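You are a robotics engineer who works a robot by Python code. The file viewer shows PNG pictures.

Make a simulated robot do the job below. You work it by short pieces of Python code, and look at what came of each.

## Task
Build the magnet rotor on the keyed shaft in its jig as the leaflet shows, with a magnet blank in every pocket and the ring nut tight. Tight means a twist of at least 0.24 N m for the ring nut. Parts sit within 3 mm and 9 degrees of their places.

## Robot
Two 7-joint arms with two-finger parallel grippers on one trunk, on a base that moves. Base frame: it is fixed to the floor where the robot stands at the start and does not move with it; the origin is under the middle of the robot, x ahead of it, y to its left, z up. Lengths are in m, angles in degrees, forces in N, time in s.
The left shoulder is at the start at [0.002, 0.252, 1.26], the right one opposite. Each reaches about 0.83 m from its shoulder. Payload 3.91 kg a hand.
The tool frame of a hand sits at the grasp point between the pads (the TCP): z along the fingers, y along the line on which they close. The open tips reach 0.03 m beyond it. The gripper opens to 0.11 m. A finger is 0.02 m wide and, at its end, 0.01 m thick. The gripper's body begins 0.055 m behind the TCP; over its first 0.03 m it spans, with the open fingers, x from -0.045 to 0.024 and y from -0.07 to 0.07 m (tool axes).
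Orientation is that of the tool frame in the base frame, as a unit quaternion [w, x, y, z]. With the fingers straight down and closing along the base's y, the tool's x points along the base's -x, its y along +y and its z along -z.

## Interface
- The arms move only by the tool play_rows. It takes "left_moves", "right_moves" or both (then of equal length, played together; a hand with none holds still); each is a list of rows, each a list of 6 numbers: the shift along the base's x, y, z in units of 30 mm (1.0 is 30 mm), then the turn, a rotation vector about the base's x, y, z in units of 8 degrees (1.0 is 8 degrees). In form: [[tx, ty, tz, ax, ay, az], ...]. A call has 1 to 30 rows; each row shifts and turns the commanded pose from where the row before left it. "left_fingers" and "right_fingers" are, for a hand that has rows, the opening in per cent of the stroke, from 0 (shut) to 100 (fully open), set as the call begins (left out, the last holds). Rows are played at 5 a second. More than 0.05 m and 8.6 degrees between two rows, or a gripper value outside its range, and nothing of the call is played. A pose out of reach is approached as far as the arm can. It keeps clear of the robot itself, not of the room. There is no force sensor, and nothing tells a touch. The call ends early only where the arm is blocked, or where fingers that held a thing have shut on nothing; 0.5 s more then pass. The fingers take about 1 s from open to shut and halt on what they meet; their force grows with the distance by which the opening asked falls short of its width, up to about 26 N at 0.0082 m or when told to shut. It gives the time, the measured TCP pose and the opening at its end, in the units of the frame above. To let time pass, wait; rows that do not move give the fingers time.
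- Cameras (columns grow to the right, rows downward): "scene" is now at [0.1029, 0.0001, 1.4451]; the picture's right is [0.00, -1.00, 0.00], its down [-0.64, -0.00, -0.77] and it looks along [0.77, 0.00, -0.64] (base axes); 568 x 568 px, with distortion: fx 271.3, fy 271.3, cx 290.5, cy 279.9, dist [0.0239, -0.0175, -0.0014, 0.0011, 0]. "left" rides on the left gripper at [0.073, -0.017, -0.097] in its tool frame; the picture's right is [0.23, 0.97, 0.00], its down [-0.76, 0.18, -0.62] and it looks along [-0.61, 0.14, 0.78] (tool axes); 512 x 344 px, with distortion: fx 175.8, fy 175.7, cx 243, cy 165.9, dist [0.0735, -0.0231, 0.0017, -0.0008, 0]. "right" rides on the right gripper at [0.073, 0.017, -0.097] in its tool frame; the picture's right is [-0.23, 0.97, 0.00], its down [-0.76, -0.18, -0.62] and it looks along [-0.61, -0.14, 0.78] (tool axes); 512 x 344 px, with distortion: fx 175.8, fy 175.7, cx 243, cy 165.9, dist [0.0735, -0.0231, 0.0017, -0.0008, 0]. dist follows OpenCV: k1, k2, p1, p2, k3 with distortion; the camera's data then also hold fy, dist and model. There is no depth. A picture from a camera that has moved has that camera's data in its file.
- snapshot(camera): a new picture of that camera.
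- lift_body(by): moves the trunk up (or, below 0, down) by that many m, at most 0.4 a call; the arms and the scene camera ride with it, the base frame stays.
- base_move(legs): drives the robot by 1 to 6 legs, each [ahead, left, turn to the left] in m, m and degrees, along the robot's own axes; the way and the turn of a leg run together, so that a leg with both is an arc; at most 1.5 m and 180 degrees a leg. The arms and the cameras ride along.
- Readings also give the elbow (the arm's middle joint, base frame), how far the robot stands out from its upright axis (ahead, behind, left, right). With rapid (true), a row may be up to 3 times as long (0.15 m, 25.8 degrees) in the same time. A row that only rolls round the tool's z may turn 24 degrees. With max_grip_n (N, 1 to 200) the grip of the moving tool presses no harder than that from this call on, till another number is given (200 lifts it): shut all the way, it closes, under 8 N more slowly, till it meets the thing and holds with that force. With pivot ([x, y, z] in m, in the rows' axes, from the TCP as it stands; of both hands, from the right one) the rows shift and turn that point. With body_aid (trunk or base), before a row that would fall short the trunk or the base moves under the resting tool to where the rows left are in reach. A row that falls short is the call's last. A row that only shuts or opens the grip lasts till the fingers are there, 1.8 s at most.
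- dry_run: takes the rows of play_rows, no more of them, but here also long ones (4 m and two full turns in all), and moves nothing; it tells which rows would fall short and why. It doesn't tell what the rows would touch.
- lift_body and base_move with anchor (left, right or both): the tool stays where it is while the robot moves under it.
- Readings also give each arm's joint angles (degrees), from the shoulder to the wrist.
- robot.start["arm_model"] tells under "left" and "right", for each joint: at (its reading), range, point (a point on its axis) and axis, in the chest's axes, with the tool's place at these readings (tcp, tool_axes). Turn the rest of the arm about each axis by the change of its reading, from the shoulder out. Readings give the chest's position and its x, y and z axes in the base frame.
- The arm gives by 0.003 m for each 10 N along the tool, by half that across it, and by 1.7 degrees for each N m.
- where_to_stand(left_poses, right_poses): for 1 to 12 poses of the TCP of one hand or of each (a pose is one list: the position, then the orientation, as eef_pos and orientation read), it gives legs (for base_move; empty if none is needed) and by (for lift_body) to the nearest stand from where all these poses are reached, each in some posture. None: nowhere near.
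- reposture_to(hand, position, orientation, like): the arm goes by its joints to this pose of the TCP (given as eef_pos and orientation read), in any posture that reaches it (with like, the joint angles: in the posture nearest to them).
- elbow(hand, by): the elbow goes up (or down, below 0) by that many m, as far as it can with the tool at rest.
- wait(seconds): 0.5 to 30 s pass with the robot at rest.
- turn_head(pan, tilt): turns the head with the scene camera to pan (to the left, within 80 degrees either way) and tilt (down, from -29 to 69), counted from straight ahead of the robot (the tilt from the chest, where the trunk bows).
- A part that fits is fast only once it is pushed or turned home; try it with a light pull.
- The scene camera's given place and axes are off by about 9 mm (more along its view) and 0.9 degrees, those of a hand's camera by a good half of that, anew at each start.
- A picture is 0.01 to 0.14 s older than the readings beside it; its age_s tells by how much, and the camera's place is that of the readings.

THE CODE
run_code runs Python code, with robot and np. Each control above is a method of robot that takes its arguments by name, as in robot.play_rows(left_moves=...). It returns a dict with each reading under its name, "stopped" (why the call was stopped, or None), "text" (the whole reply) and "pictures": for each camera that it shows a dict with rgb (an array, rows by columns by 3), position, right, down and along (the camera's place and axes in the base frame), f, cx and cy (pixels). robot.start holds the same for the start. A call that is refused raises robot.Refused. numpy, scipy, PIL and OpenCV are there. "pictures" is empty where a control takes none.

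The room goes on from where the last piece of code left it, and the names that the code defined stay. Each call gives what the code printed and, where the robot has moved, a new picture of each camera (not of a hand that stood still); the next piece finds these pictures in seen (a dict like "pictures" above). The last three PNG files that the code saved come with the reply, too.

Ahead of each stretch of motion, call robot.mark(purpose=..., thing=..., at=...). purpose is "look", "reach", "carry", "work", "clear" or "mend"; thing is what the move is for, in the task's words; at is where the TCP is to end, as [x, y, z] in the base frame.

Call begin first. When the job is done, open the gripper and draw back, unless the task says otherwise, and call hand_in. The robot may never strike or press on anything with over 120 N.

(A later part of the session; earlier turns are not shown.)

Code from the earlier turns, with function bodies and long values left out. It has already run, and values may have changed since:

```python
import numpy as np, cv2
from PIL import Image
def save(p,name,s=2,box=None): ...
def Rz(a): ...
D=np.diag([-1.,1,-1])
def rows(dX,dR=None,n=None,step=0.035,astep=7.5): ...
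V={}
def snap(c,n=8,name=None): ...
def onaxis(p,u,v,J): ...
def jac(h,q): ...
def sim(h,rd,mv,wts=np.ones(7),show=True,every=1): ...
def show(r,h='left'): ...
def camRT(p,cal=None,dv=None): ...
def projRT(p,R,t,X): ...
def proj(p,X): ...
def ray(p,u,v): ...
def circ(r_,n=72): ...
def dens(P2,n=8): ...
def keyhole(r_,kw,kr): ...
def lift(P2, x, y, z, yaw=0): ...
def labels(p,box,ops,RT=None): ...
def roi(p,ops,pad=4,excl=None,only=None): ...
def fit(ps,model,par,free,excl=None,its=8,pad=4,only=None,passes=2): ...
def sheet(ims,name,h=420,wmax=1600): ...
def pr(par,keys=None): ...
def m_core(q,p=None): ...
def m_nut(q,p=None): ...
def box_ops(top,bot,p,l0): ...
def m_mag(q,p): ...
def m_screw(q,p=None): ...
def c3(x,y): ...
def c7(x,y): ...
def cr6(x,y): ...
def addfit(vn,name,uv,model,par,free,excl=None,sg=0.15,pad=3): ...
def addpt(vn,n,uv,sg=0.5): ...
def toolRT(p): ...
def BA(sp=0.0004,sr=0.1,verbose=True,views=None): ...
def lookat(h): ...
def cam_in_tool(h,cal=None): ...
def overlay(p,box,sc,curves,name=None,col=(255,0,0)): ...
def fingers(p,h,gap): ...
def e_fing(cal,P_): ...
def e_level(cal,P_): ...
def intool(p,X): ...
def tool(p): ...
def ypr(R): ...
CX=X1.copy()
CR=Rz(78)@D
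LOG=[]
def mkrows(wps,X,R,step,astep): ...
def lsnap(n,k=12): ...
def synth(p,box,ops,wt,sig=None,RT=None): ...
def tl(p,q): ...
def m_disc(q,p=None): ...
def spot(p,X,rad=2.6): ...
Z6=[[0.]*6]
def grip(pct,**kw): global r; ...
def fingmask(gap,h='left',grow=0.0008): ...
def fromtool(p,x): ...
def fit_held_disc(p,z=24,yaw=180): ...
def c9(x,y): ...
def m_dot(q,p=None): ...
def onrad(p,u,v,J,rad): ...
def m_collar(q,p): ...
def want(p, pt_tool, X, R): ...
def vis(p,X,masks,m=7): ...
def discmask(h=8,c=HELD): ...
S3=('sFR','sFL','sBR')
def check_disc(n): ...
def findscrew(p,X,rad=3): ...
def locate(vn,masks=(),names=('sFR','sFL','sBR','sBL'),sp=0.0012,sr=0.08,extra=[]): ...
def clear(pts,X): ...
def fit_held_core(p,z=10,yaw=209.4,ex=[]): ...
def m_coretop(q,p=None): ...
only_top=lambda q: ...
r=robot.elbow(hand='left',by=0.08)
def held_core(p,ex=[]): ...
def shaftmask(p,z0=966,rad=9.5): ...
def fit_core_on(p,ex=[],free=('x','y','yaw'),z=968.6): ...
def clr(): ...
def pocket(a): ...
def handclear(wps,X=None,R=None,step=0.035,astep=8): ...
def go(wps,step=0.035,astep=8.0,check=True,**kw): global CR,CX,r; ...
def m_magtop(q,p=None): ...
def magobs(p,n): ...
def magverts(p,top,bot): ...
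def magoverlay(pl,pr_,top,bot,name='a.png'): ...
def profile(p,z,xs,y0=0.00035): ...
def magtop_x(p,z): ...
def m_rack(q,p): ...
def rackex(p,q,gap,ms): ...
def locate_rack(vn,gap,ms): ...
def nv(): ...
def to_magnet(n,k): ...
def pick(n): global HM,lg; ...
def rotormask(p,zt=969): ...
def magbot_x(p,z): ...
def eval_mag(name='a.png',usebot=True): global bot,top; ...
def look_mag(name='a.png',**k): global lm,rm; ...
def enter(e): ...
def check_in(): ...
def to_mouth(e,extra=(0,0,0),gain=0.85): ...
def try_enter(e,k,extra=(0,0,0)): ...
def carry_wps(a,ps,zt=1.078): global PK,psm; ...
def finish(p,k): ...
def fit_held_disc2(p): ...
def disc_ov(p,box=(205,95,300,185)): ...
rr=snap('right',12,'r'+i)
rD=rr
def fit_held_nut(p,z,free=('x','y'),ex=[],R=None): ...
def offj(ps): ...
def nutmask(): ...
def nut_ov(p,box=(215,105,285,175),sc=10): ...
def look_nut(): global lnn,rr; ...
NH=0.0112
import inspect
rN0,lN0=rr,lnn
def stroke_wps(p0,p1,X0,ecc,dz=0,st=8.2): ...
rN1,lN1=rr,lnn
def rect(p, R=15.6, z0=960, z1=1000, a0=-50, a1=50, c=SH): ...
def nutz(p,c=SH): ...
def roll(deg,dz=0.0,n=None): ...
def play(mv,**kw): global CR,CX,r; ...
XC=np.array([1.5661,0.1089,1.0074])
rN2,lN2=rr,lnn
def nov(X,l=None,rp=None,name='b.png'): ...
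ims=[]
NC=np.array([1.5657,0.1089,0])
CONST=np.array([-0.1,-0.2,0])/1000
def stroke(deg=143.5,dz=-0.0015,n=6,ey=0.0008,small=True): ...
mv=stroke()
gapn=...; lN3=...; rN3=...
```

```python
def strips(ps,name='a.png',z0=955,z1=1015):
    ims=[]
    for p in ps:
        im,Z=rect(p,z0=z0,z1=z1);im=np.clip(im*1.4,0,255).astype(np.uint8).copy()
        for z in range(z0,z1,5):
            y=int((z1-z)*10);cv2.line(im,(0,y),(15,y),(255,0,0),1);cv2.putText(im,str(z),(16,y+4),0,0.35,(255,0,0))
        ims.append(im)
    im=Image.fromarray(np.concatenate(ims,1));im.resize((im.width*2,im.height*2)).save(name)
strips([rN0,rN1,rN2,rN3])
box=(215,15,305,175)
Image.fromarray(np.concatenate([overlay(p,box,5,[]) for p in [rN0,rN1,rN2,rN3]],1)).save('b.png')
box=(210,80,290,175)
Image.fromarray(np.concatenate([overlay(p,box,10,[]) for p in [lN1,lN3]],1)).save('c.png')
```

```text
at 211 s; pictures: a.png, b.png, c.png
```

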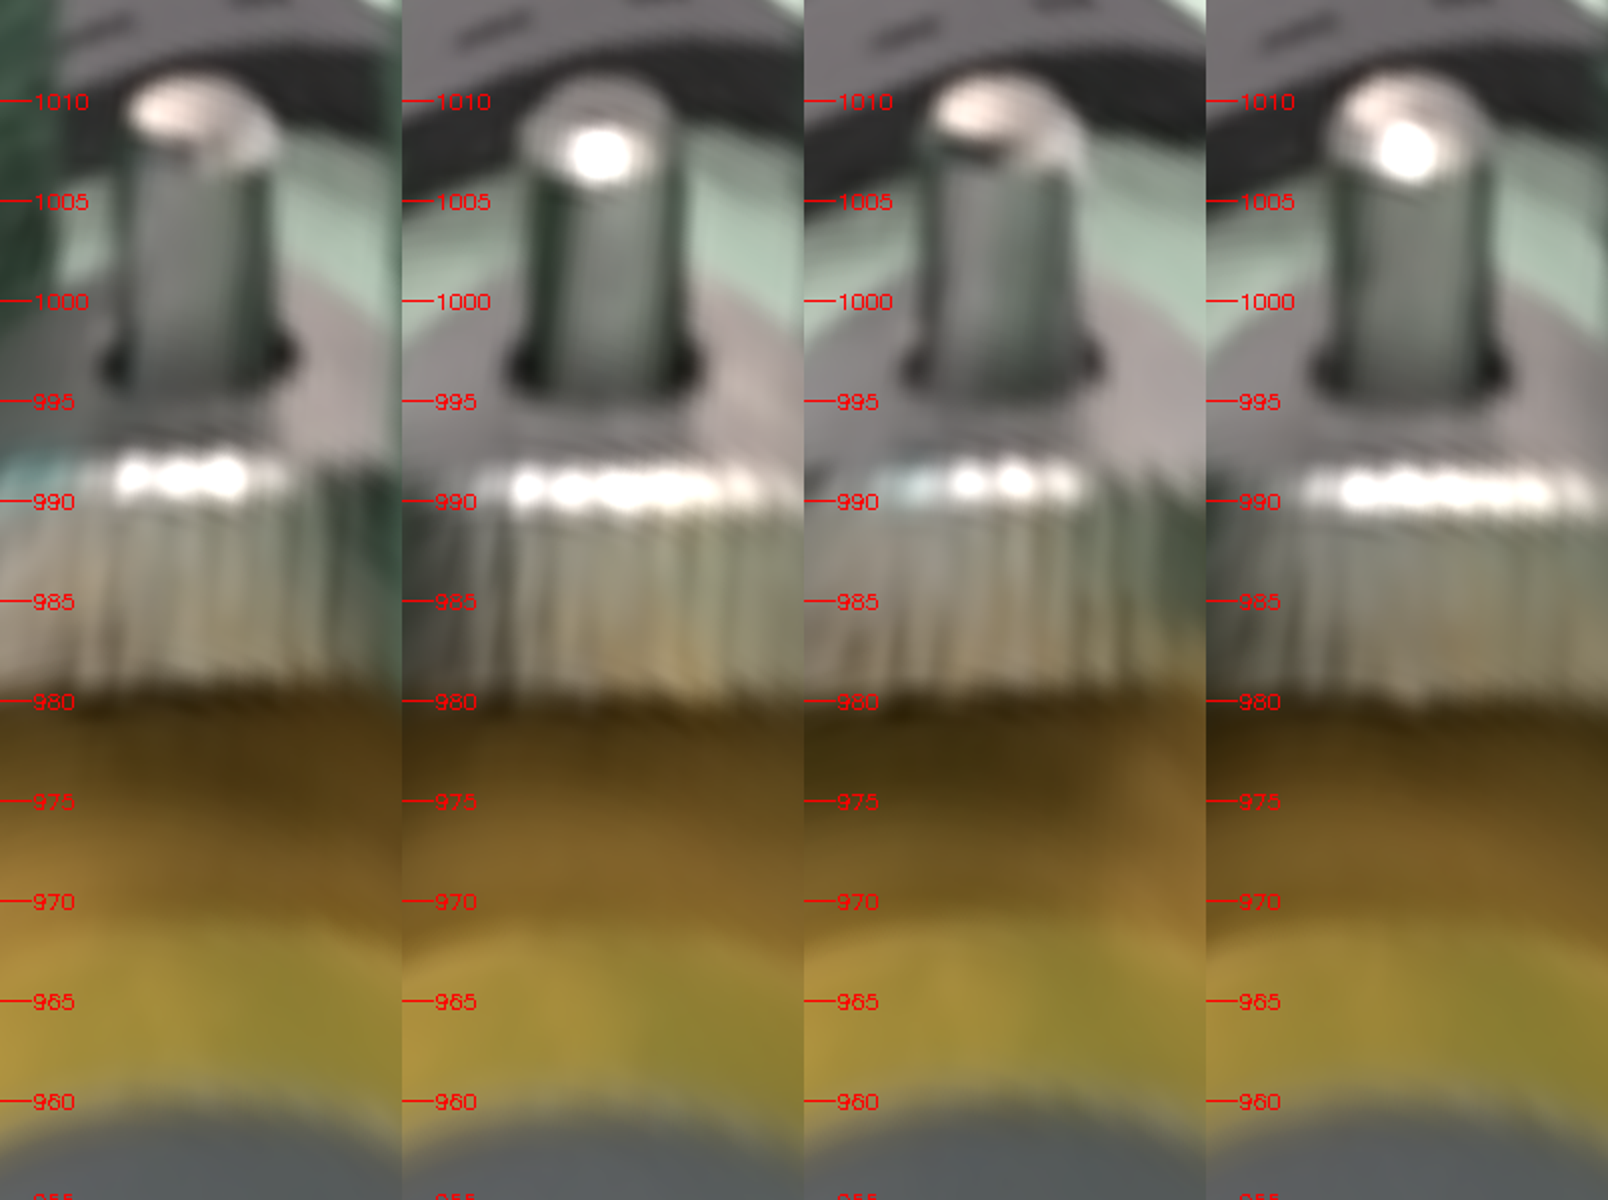

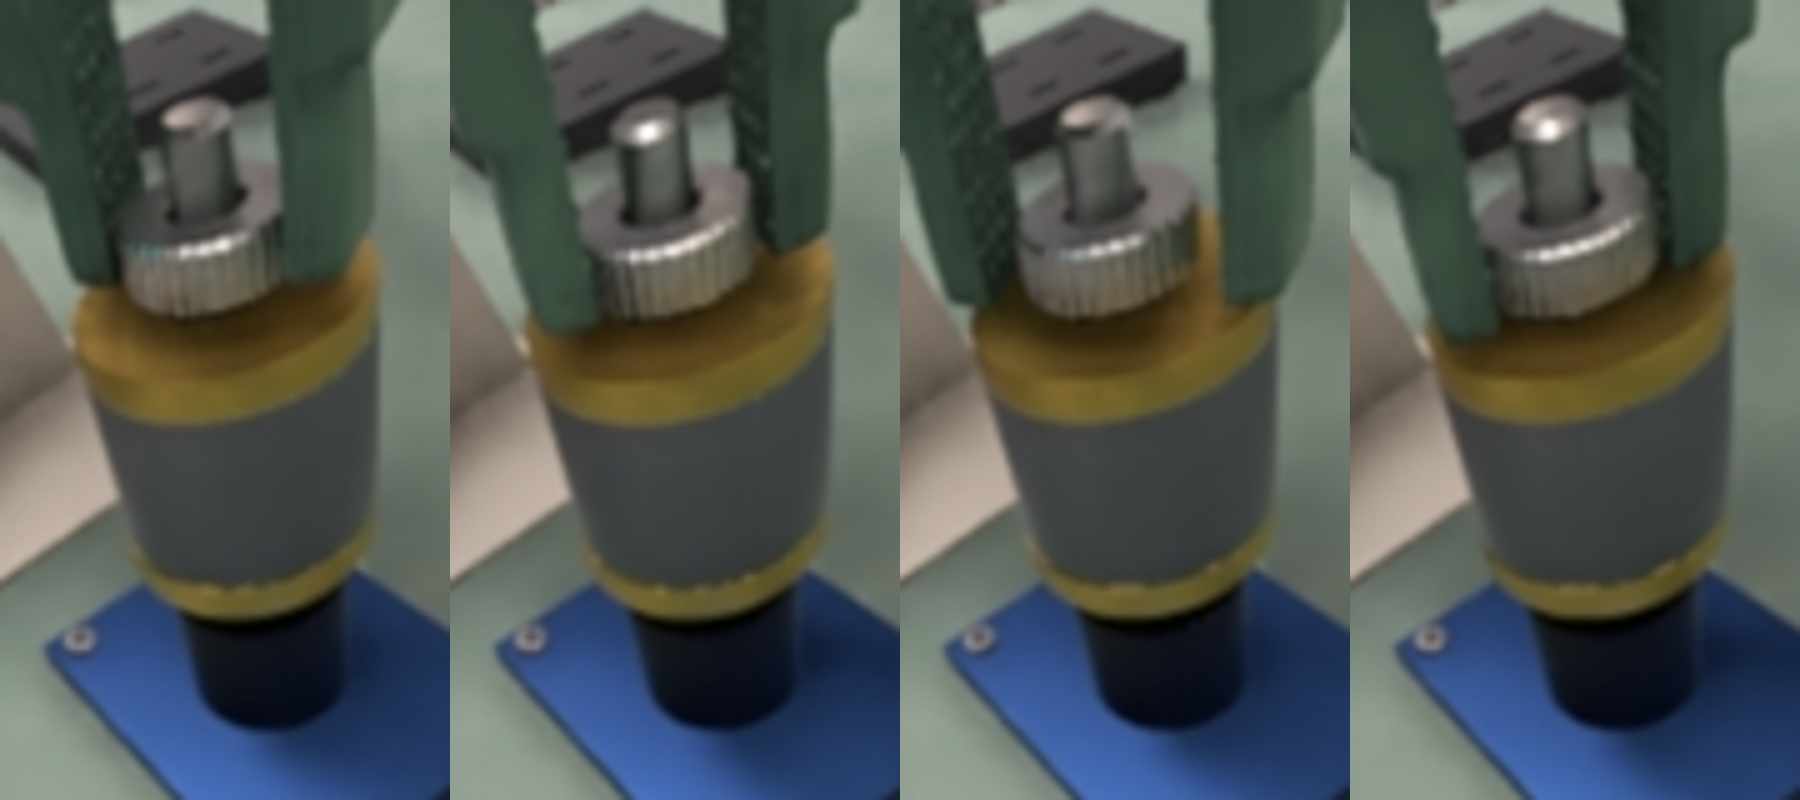

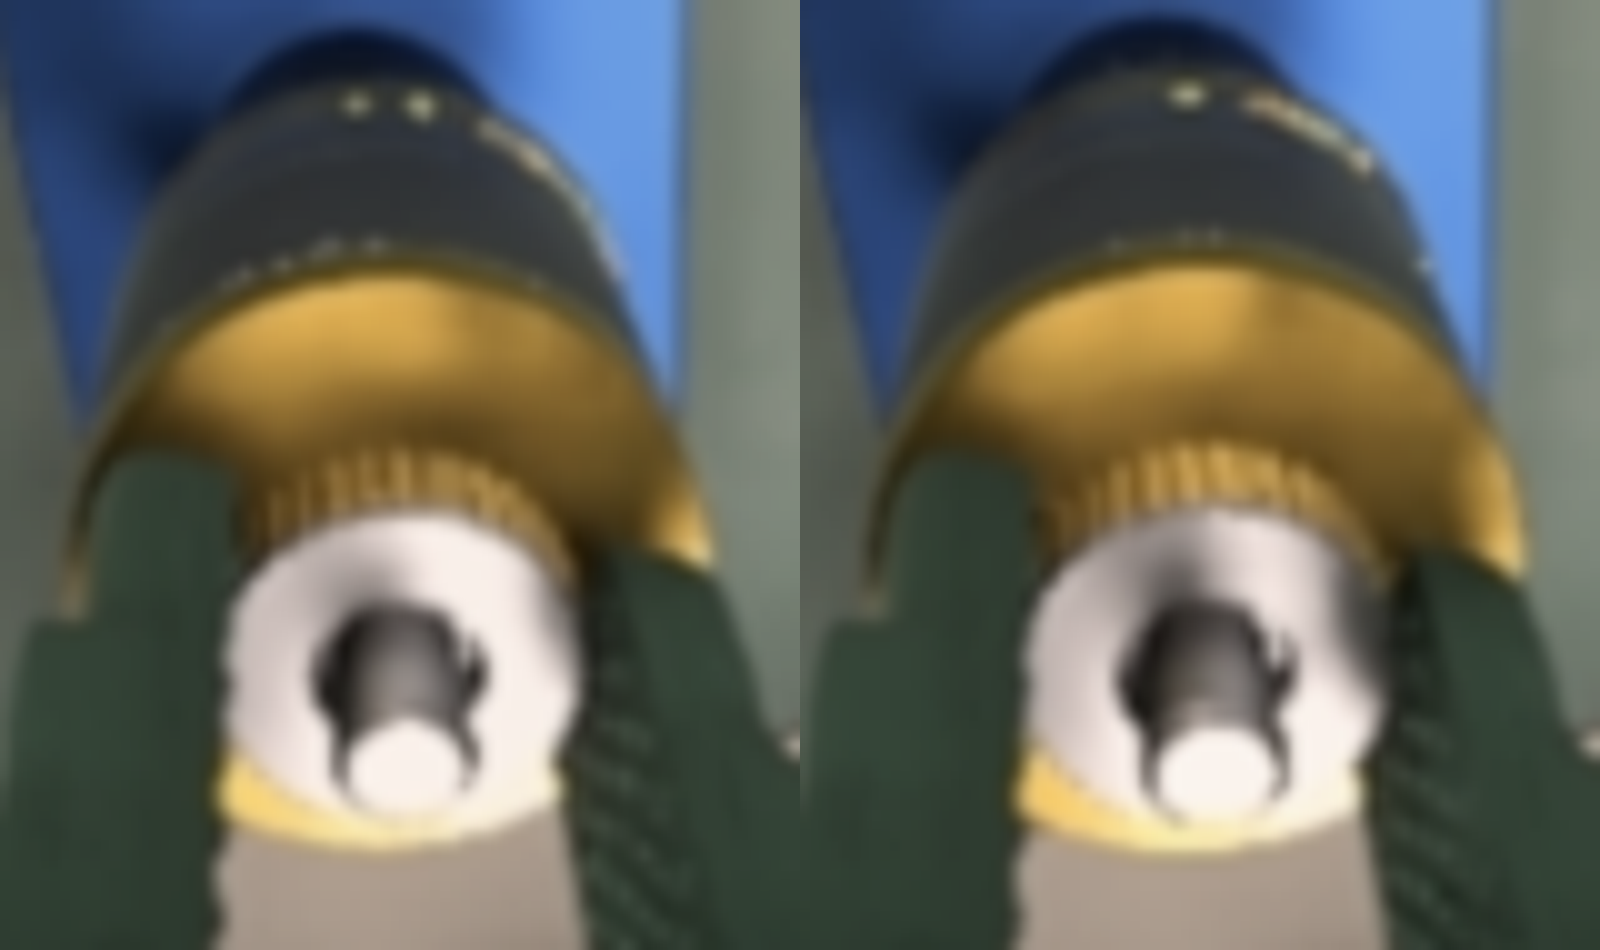

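```python
def discz(p):
    im,Z=rect(p,R=28.0,z0=955,z1=985,a0=-30,a1=30);g=im.mean(1);y=g[:,0]-g[:,2]
    d=-np.gradient(y);m=(Z>965)&(Z<971.5);w=np.clip(d[m]-0.3*d[m].max(),0,None)
    return (w*Z[m]).sum()/w.sum()
def nutrel(p):
    a,b=nutz(p);d=discz(p);return np.round([d,a-d,b-d],2)
for p in [rN0,rN1,rN2,rN3]: print(nutrel(p))
print(discz(rD))
```

```text
[968.4   22.77  12.64]
[968.11  22.46  12.32]
[968.51  22.4   12.14]
[968.42  22.1   11.77]
968.439257793874
at 211 s; pictures: none, as the robot has not moved
```

```python
def back(z=1.0070,deg=143.5,n=6,pct=36):
    p1=float(ypr(CR)[0])+deg
    X1=NC-CONST-Rz(p1)@D@np.array([0,0.0008,0]);X1[2]=z
    d=(X1-CX)/0.03/n
    robot.mark(purpose="work",thing="ring nut",at=[float(v) for v in X1])
    play(Z6+[[*map(float,d),0.0,0.0,deg/n/8]]*n,left_fingers=pct)
    assert clr()[1]>0.015
HIST=[]
def check():
    global gapn,lnn,rr
    gapn=r['left_finger_gap'];i=nv();lnn=lsnap('l'+i,10);locate('l'+i,fingmask(gapn)+nutmask()+rotormask(lnn,977));rr=snap('right',10,'r'+i);locate('r'+i,names=S3)
    q=nutrel(rr);lag=float(ypr(tool(lnn)[0])[0]-ypr(CR)[0]);HIST.append((lnn,rr,q,lag));print('   >>> nutrel',q,'lag',round(lag,2));return q,lag
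def turn(dz=-0.0009,**kw):
    mv=stroke(dz=dz,**kw);robot.mark(purpose="work",thing="ring nut",at=[float(v) for v in CX+np.sum(mv,0)[:3]*0.03])
    play(Z6+mv,left_fingers=0)
last=nutrel(rN3)
for k in range(3):
    back();turn();q,lag=check()
    dd=(last[1:]-q[1:]).mean();last=q;print('   descent',round(dd,2))
    if dd<0.15 or lag>0.8 or abs(q[0]-968.4)>0.8: break
strips([rN3]+[h[1] for h in HIST[-3:]])
```

```text
212.7 None left [1.2534 0.9457 1.0099] ypr [-14.7    0.24   0.08] gap 0.0398 [96.0, 41.5, -100.4, 114.3, 85.1, -80.6, -23.2] elbow [0.985 0.81  1.252] [-0.515, -0.001]
   cmd [1565.6  108.3 1007. ] [-14.5   0.    0. ] meas-cmd [0.8 0.3 2.9] clear [0.062 0.023 0.109]
214.8 None left [1.2525 0.9454 1.0099] ypr [-158.44    0.      0.  ] gap 0.0307 [98.8, 41.2, -103.6, 114.2, 86.4, -78.2, -167.1] elbow [0.984 0.811 1.264] [-0.515, -0.001]
   cmd [1565.5  109.8 1006.1] [-158.    0.    0.] meas-cmd [-0.  -1.6  3.8] clear [0.068 0.026 0.11 ]
   snap-cmd l78 [ 1.  -1.1  4.6] [-158.45    0.05    0.08]
   located l78 ['sFR', 'sBR'] res 0.27 dv [-1.   -0.73 -0.08] tcp [1566.54  109.85 1010.24] [-158.29    0.06    0.04] true-cmd [1.04 0.01 4.14]
   located r78 ['sFR', 'sFL', 'sBR'] res 0.11 dv [ 0.84  0.83 -0.47] tcp [1661.94  107.3   965.04] [12.49 74.73  1.41] true-cmd 
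   >>> nutrel [968.03  21.82  11.53] lag -0.29
   descent 0.26
217.0 None left [1.253  0.9456 1.0102] ypr [-14.59   0.     0.  ] gap 0.04 [96.4, 41.7, -100.4, 114.6, 85.3, -80.5, -23.2] elbow [0.981 0.808 1.255] [-0.515, -0.001]
   cmd [1565.6  108.3 1007. ] [-14.5   0.    0. ] meas-cmd [0.4 0.1 3.2] clear [0.062 0.024 0.109]
219.2 None left [1.2544 0.9456 1.0094] ypr [-158.44    0.43    0.2 ] gap 0.0312 [99.1, 41.3, -104.2, 114.3, 86.8, -77.6, -167.3] elbow [0.986 0.807 1.266] [-0.515, -0.001]
   cmd [1565.5  109.8 1006.1] [-158.    0.    0.] meas-cmd [ 1.6 -0.5  3.3] clear [0.07  0.027 0.107]
   snap-cmd l79 [ 0.4 -2.   5.4] [-158.52    0.18    0.22]
   located l79 ['sFR', 'sBR'] res 0.12 dv [-1.34 -1.47 -0.75] tcp [1566.56  109.86 1011.16] [-158.46    0.2     0.18] true-cmd [1.05 0.01 5.06]
   located r79 ['sFR', 'sFL', 'sBR'] res 0.05 dv [ 0.79  0.71 -0.38] tcp [1661.92  107.47  964.93] [12.51 74.71  1.45] true-cmd 
   >>> nutrel [968.25  21.26  11.13] lag -0.46
   descent 0.48
221.4 None left [1.2534 0.9458 1.0072] ypr [-14.7    0.13   0.1 ] gap 0.0398 [97.0, 41.6, -101.5, 114.6, 85.4, -79.8, -23.2] elbow [0.983 0.81  1.258] [-0.515, -0.001]
   cmd [1565.6  108.3 1007. ] [-14.5   0.    0. ] meas-cmd [0.9 0.2 0.2] clear [0.063 0.023 0.109]
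223.5 None left [1.2542 0.9457 1.0078] ypr [-158.44   -0.04    0.23] gap 0.0309 [99.1, 41.0, -104.2, 114.1, 86.7, -77.7, -167.2] elbow [0.987 0.809 1.265] [-0.515, -0.001]
   cmd [1565.5  109.8 1006.1] [-158.    0.    0.] meas-cmd [ 1.5 -0.7  1.7] clear [0.069 0.026 0.11 ]
   snap-cmd l80 [ 2.4 -1.4  3.1] [-158.41   -0.12    0.12]
   located l80 ['sFR', 'sBR'] res 0.1 dv [-1.37 -0.4  -0.28] tcp [1567.51  109.89 1009.14] [-158.36   -0.12    0.08] true-cmd [2.01 0.04 3.04]
   located r80 ['sFR', 'sFL', 'sBR'] res 0.05 dv [ 0.72  0.71 -0.39] tcp [1662.    107.54  965.16] [12.52 74.72  1.48] true-cmd 
   >>> nutrel [968.43  20.83  10.76] lag -0.36
   descent 0.4
at 223 s; pictures: scene, a.png
```

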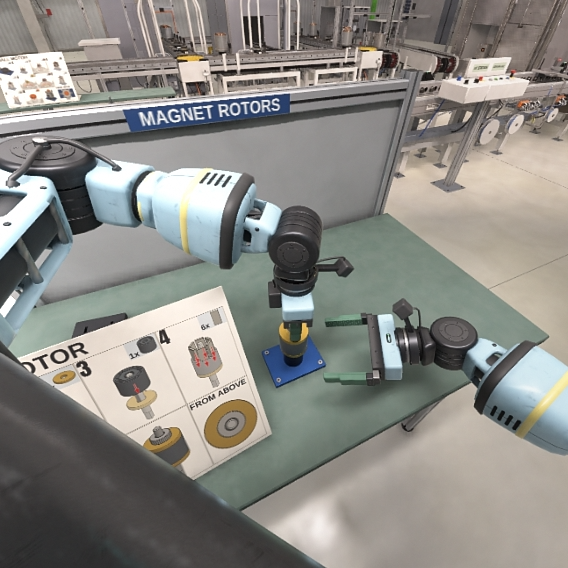

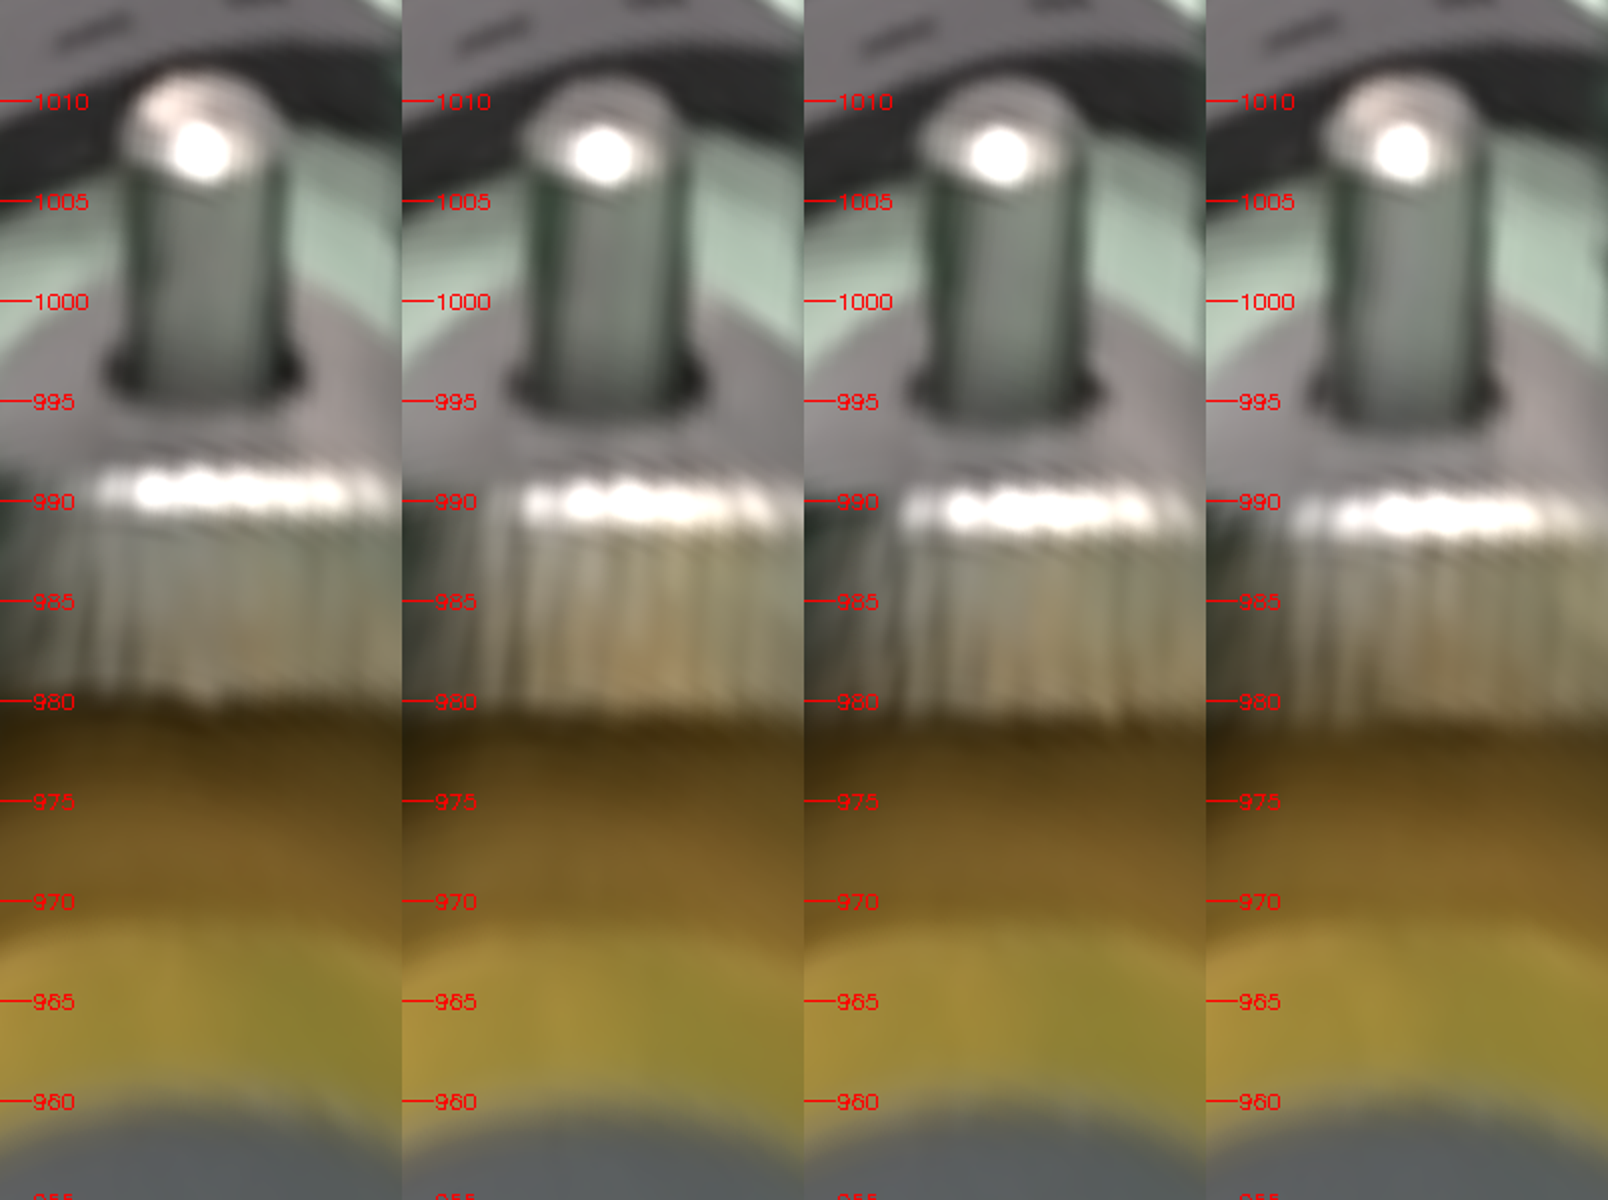

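```python
for k in range(4):
    back();turn();q,lag=check()
    dd=(last[1:]-q[1:]).mean();last=q;print('   descent',round(dd,2))
    if dd<0.15 or lag>0.1 or abs(q[0]-968.4)>0.8: break
strips([h[1] for h in HIST[-4:]])
```

```text
225.6 None left [1.2541 0.9463 1.0077] ypr [-14.25   0.01   0.11] gap 0.0397 [96.0, 41.5, -100.6, 114.3, 85.0, -80.2, -22.9] elbow [0.981 0.811 1.253] [-0.515, -0.001]
   cmd [1565.6  108.3 1007. ] [-14.5   0.    0. ] meas-cmd [1.7 0.3 0.7] clear [0.062 0.022 0.109]
227.7 None left [1.2529 0.9458 1.0079] ypr [-158.32   -0.02    0.11] gap 0.0307 [99.2, 41.1, -104.3, 114.3, 86.6, -77.7, -166.8] elbow [0.98  0.809 1.262] [-0.515, -0.001]
   cmd [1565.5  109.8 1006.1] [-158.    0.    0.] meas-cmd [ 0.6 -1.6  1.8] clear [0.068 0.026 0.109]
   snap-cmd l81 [ 0.1 -1.5  2.7] [-158.11   -0.03    0.12]
   located l81 ['sFR', 'sBR'] res 0.08 dv [-0.46 -0.82 -0.86] tcp [1566.38  109.35 1008.91] [-158.07   -0.02    0.11] true-cmd [ 0.88 -0.49  2.81]
   located r81 ['sFR', 'sFL', 'sBR'] res 0.07 dv [ 0.92  0.78 -0.36] tcp [1661.74  107.6   965.05] [12.51 74.71  1.46] true-cmd 
   >>> nutrel [968.04  20.54  10.46] lag -0.07
   descent 0.29
230.0 None left [1.2526 0.9455 1.0095] ypr [-14.48   0.11  -0.01] gap 0.0397 [96.5, 41.7, -101.0, 114.5, 85.2, -80.0, -23.0] elbow [0.98  0.811 1.253] [-0.515, -0.001]
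   cmd [1565.6  108.3 1007. ] [-14.5   0.    0. ] meas-cmd [ 0.1 -0.1  2.5] clear [0.062 0.023 0.108]
232.2 None left [1.2517 0.9449 1.0082] ypr [-158.44    0.27   -0.18] gap 0.031 [99.7, 41.4, -104.8, 114.8, 86.4, -77.1, -166.8] elbow [0.982 0.81  1.265] [-0.515, -0.001]
   cmd [1565.5  109.8 1006.1] [-158.    0.    0.] meas-cmd [-0.9 -1.7  2.1] clear [0.071 0.027 0.109]
   snap-cmd l82 [-0.1 -2.2  2.9] [-158.4     0.25    0.01]
   located l82 ['sFR', 'sBR'] res 0.04 dv [-0.41 -1.41 -0.79] tcp [1566.53  108.93 1008.69] [-158.38    0.28   -0.01] true-cmd [ 1.03 -0.91  2.59]
   located r82 ['sFR', 'sFL', 'sBR'] res 0.04 dv [ 0.88  0.7  -0.17] tcp [1661.95  107.97  964.75] [12.53 74.71  1.5 ] true-cmd 
   >>> nutrel [968.89  19.92   9.98] lag -0.38
   descent 0.55
234.3 None left [1.2505 0.9479 1.0086] ypr [-14.59   0.14   0.21] gap 0.0399 [96.8, 41.7, -101.2, 115.2, 85.0, -79.9, -22.5] elbow [0.982 0.809 1.252] [-0.515, -0.001]
   cmd [1565.6  108.3 1007. ] [-14.5   0.    0. ] meas-cmd [ 0.  -3.3  1.6] clear [0.064 0.024 0.107]
236.4 None left [1.2533 0.9453 1.0087] ypr [-158.32    0.13   -0.09] gap 0.031 [99.7, 41.2, -104.7, 114.5, 86.6, -77.4, -166.7] elbow [0.983 0.812 1.269] [-0.515, -0.001]
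   cmd [1565.5  109.8 1006.1] [-158.    0.    0.] meas-cmd [ 0.5 -1.   2.6] clear [0.071 0.027 0.108]
   snap-cmd l83 [-0.2 -3.3  3.1] [-158.19   -0.03   -0.02]
   located l83 ['sFR', 'sBR'] res 0.1 dv [-1.8  -1.81 -1.49] tcp [1566.24  109.38 1009.21] [-158.14    0.     -0.07] true-cmd [ 0.74 -0.46  3.11]
   located r83 ['sFR', 'sFL', 'sBR'] res 0.05 dv [ 0.94  0.58 -0.46] tcp [1661.8   107.53  965.06] [12.45 74.73  1.4 ] true-cmd 
   >>> nutrel [968.18  19.67  10.07] lag -0.14
   descent 0.08
at 236 s; pictures: scene, a.png
```

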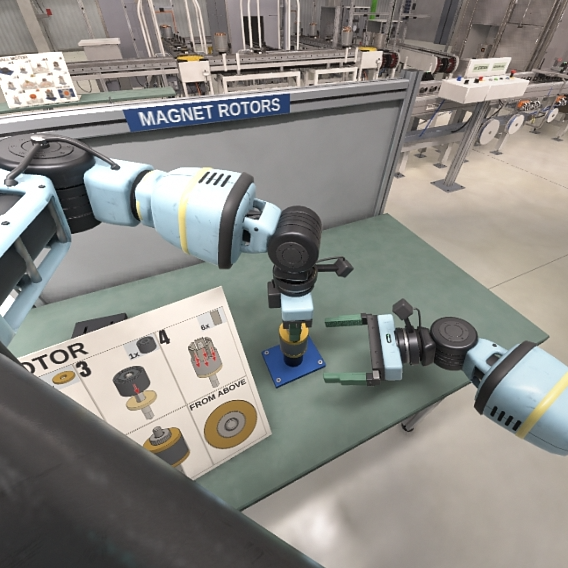

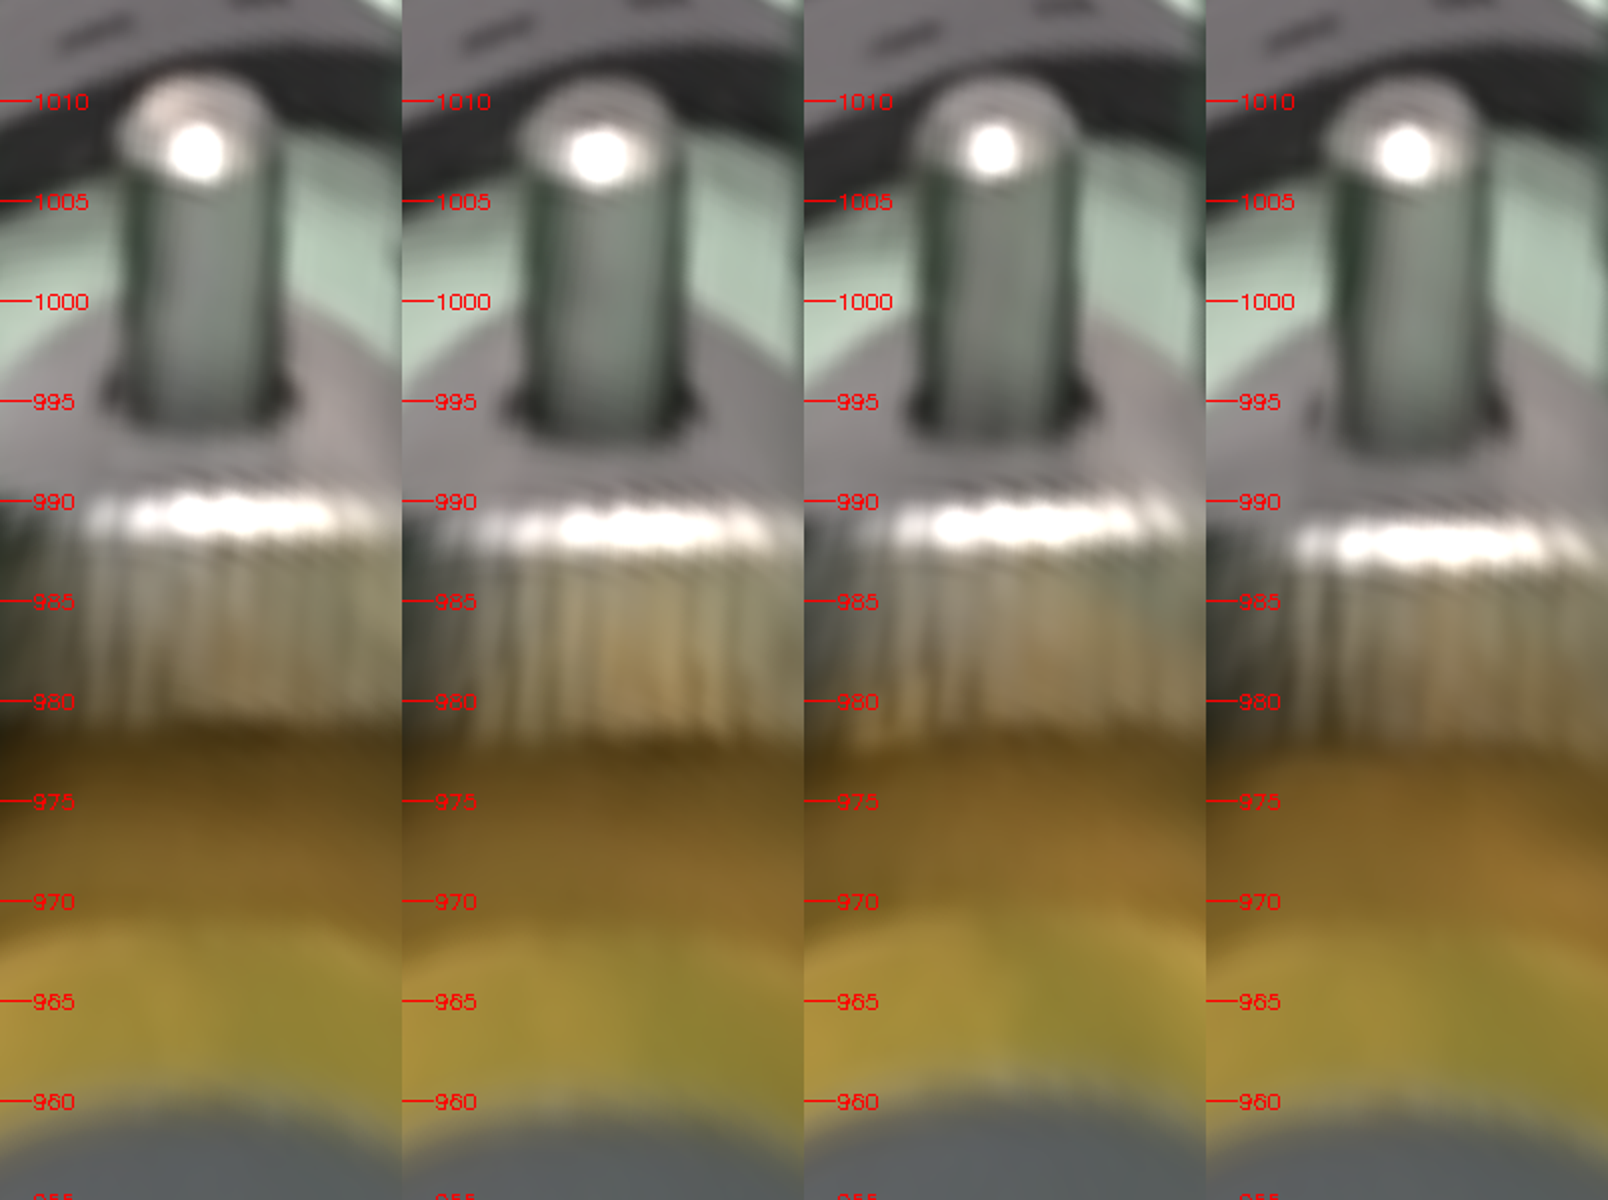

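```python
back(z=1.0074);turn();q,lag=check()
strips([h[1] for h in HIST[-4:]])
nov([1565.7,108.9,987.6])
```

```text
238.6 None left [1.2516 0.9465 1.0082] ypr [-14.48  -0.1    0.13] gap 0.0398 [96.6, 41.9, -101.2, 115.0, 85.0, -79.8, -22.9] elbow [0.978 0.812 1.254] [-0.515, -0.001]
   cmd [1565.6  108.3 1007.4] [-14.5   0.    0. ] meas-cmd [ 0.  -1.5  0.8] clear [0.064 0.023 0.106]
240.7 None left [1.2514 0.9467 1.0081] ypr [-158.21    0.27   -0.18] gap 0.0308 [98.6, 41.4, -103.8, 114.7, 85.8, -77.8, -166.6] elbow [0.985 0.812 1.264] [-0.515, -0.001]
   cmd [1565.5  109.8 1006.5] [-158.    0.    0.] meas-cmd [-0.  -3.3  1.6] clear [0.069 0.025 0.107]
   snap-cmd l84 [ 1.1 -1.7  2.4] [-158.34    0.17   -0.14]
   located l84 ['sFR', 'sBR'] res 0.25 dv [-0.79 -0.53 -0.08] tcp [1566.65  109.   1008.66] [-158.2     0.17   -0.17] true-cmd [ 1.15 -0.84  2.16]
   located r84 ['sFR', 'sFL', 'sBR'] res 0.05 dv [ 0.78  0.95 -0.24] tcp [1662.01  107.69  964.6 ] [12.41 74.72  1.35] true-cmd 
   >>> nutrel [968.35  19.63   9.91] lag -0.2
at 241 s; pictures: scene, a.png, b.png
```

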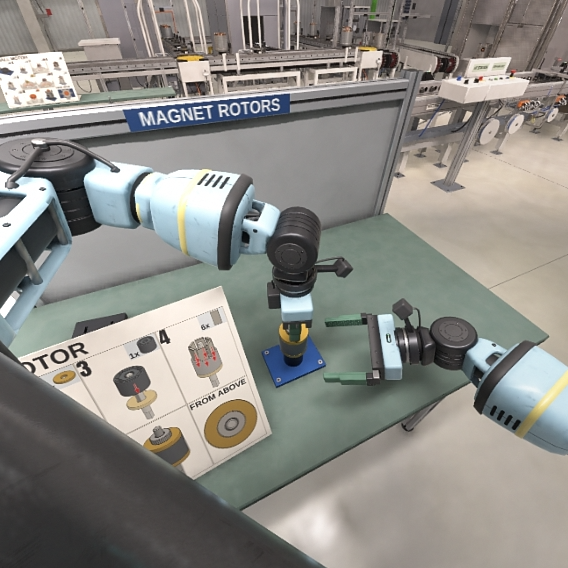

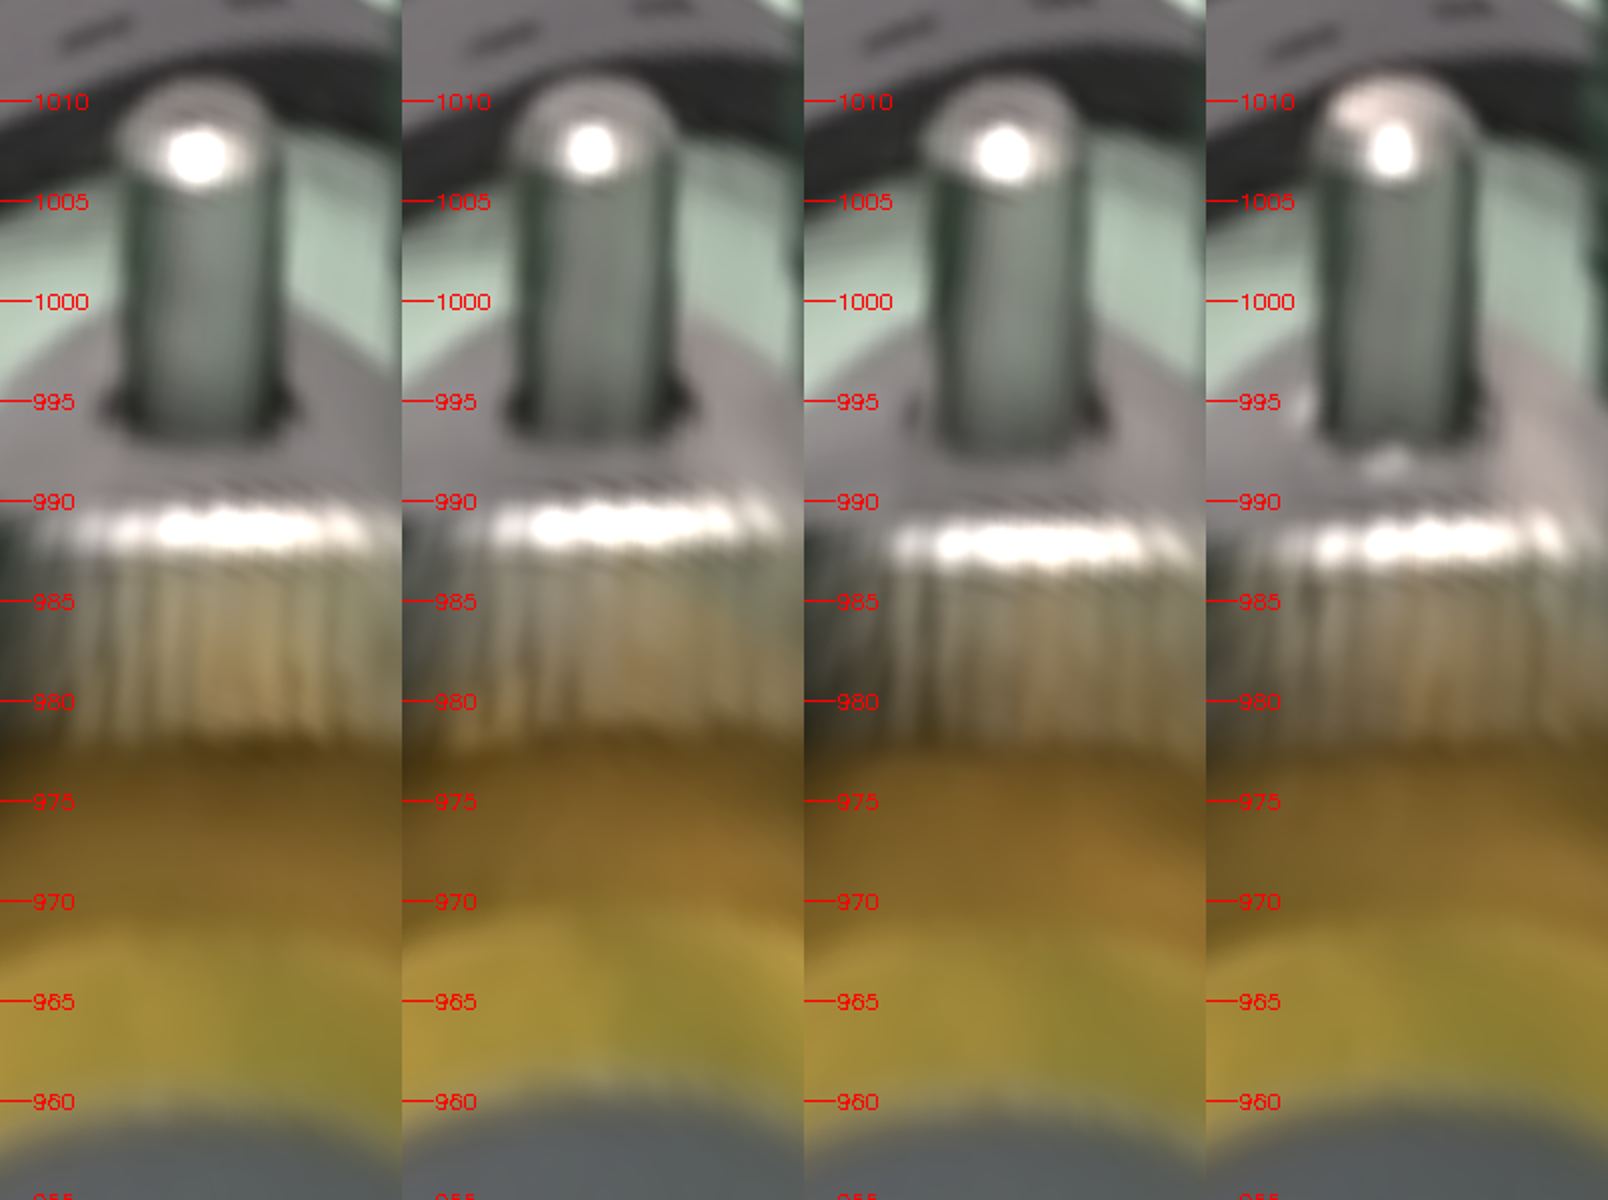

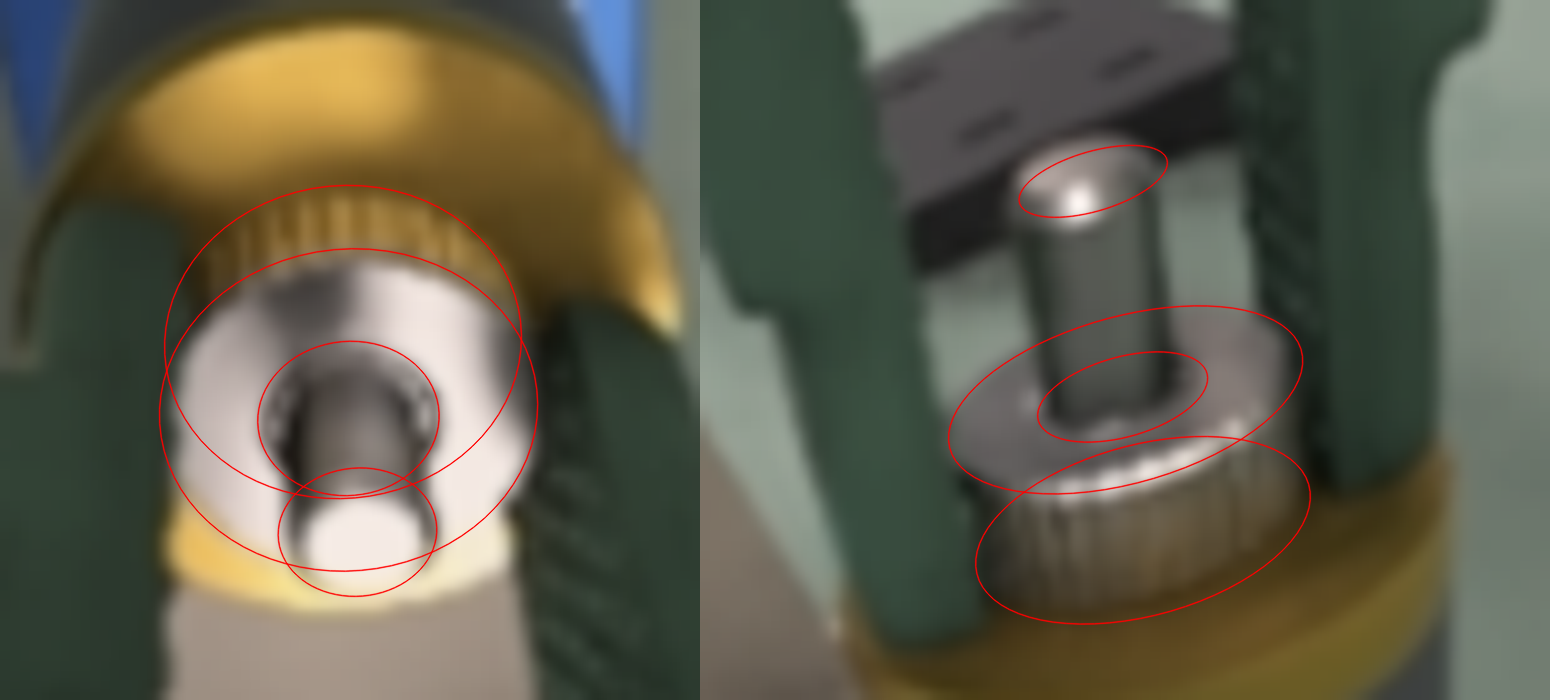

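```python
print([(k,V[k]['cam']) for k in V][:30])
box=(215,15,305,175)
Image.fromarray(np.concatenate([overlay(h[1],box,5,[]) for h in HIST[-4:]],1)).save('b.png')
box=(210,80,290,175)
Image.fromarray(np.concatenate([overlay(h[0],box,6,[]) for h in HIST[-4:]],1)).save('c.png')
save(robot.start['pictures']['scene'],'a.png',2)
```

```text
[('s4', 'scene'), ('l4', 'left'), ('r4', 'right'), ('l5', 'left'), ('r5', 'right'), ('s5', 'scene'), ('l6', 'left'), ('r6', 'right'), ('s6', 'scene'), ('l7', 'left'), ('l8', 'left'), ('l9', 'left'), ('r9', 'right'), ('l10', 'left'), ('r10', 'right'), ('l11', 'left'), ('r11', 'right'), ('l12', 'left'), ('r12', 'right'), ('l13', 'left'), ('l14', 'left'), ('r14', 'right'), ('s14', 'scene'), ('l15', 'left'), ('r15', 'right'), ('l16', 'left'), ('r16', 'right'), ('l17', 'left'), ('l18', 'left'), ('r18', 'right')]
at 241 s; pictures: b.png, c.png, a.png
```

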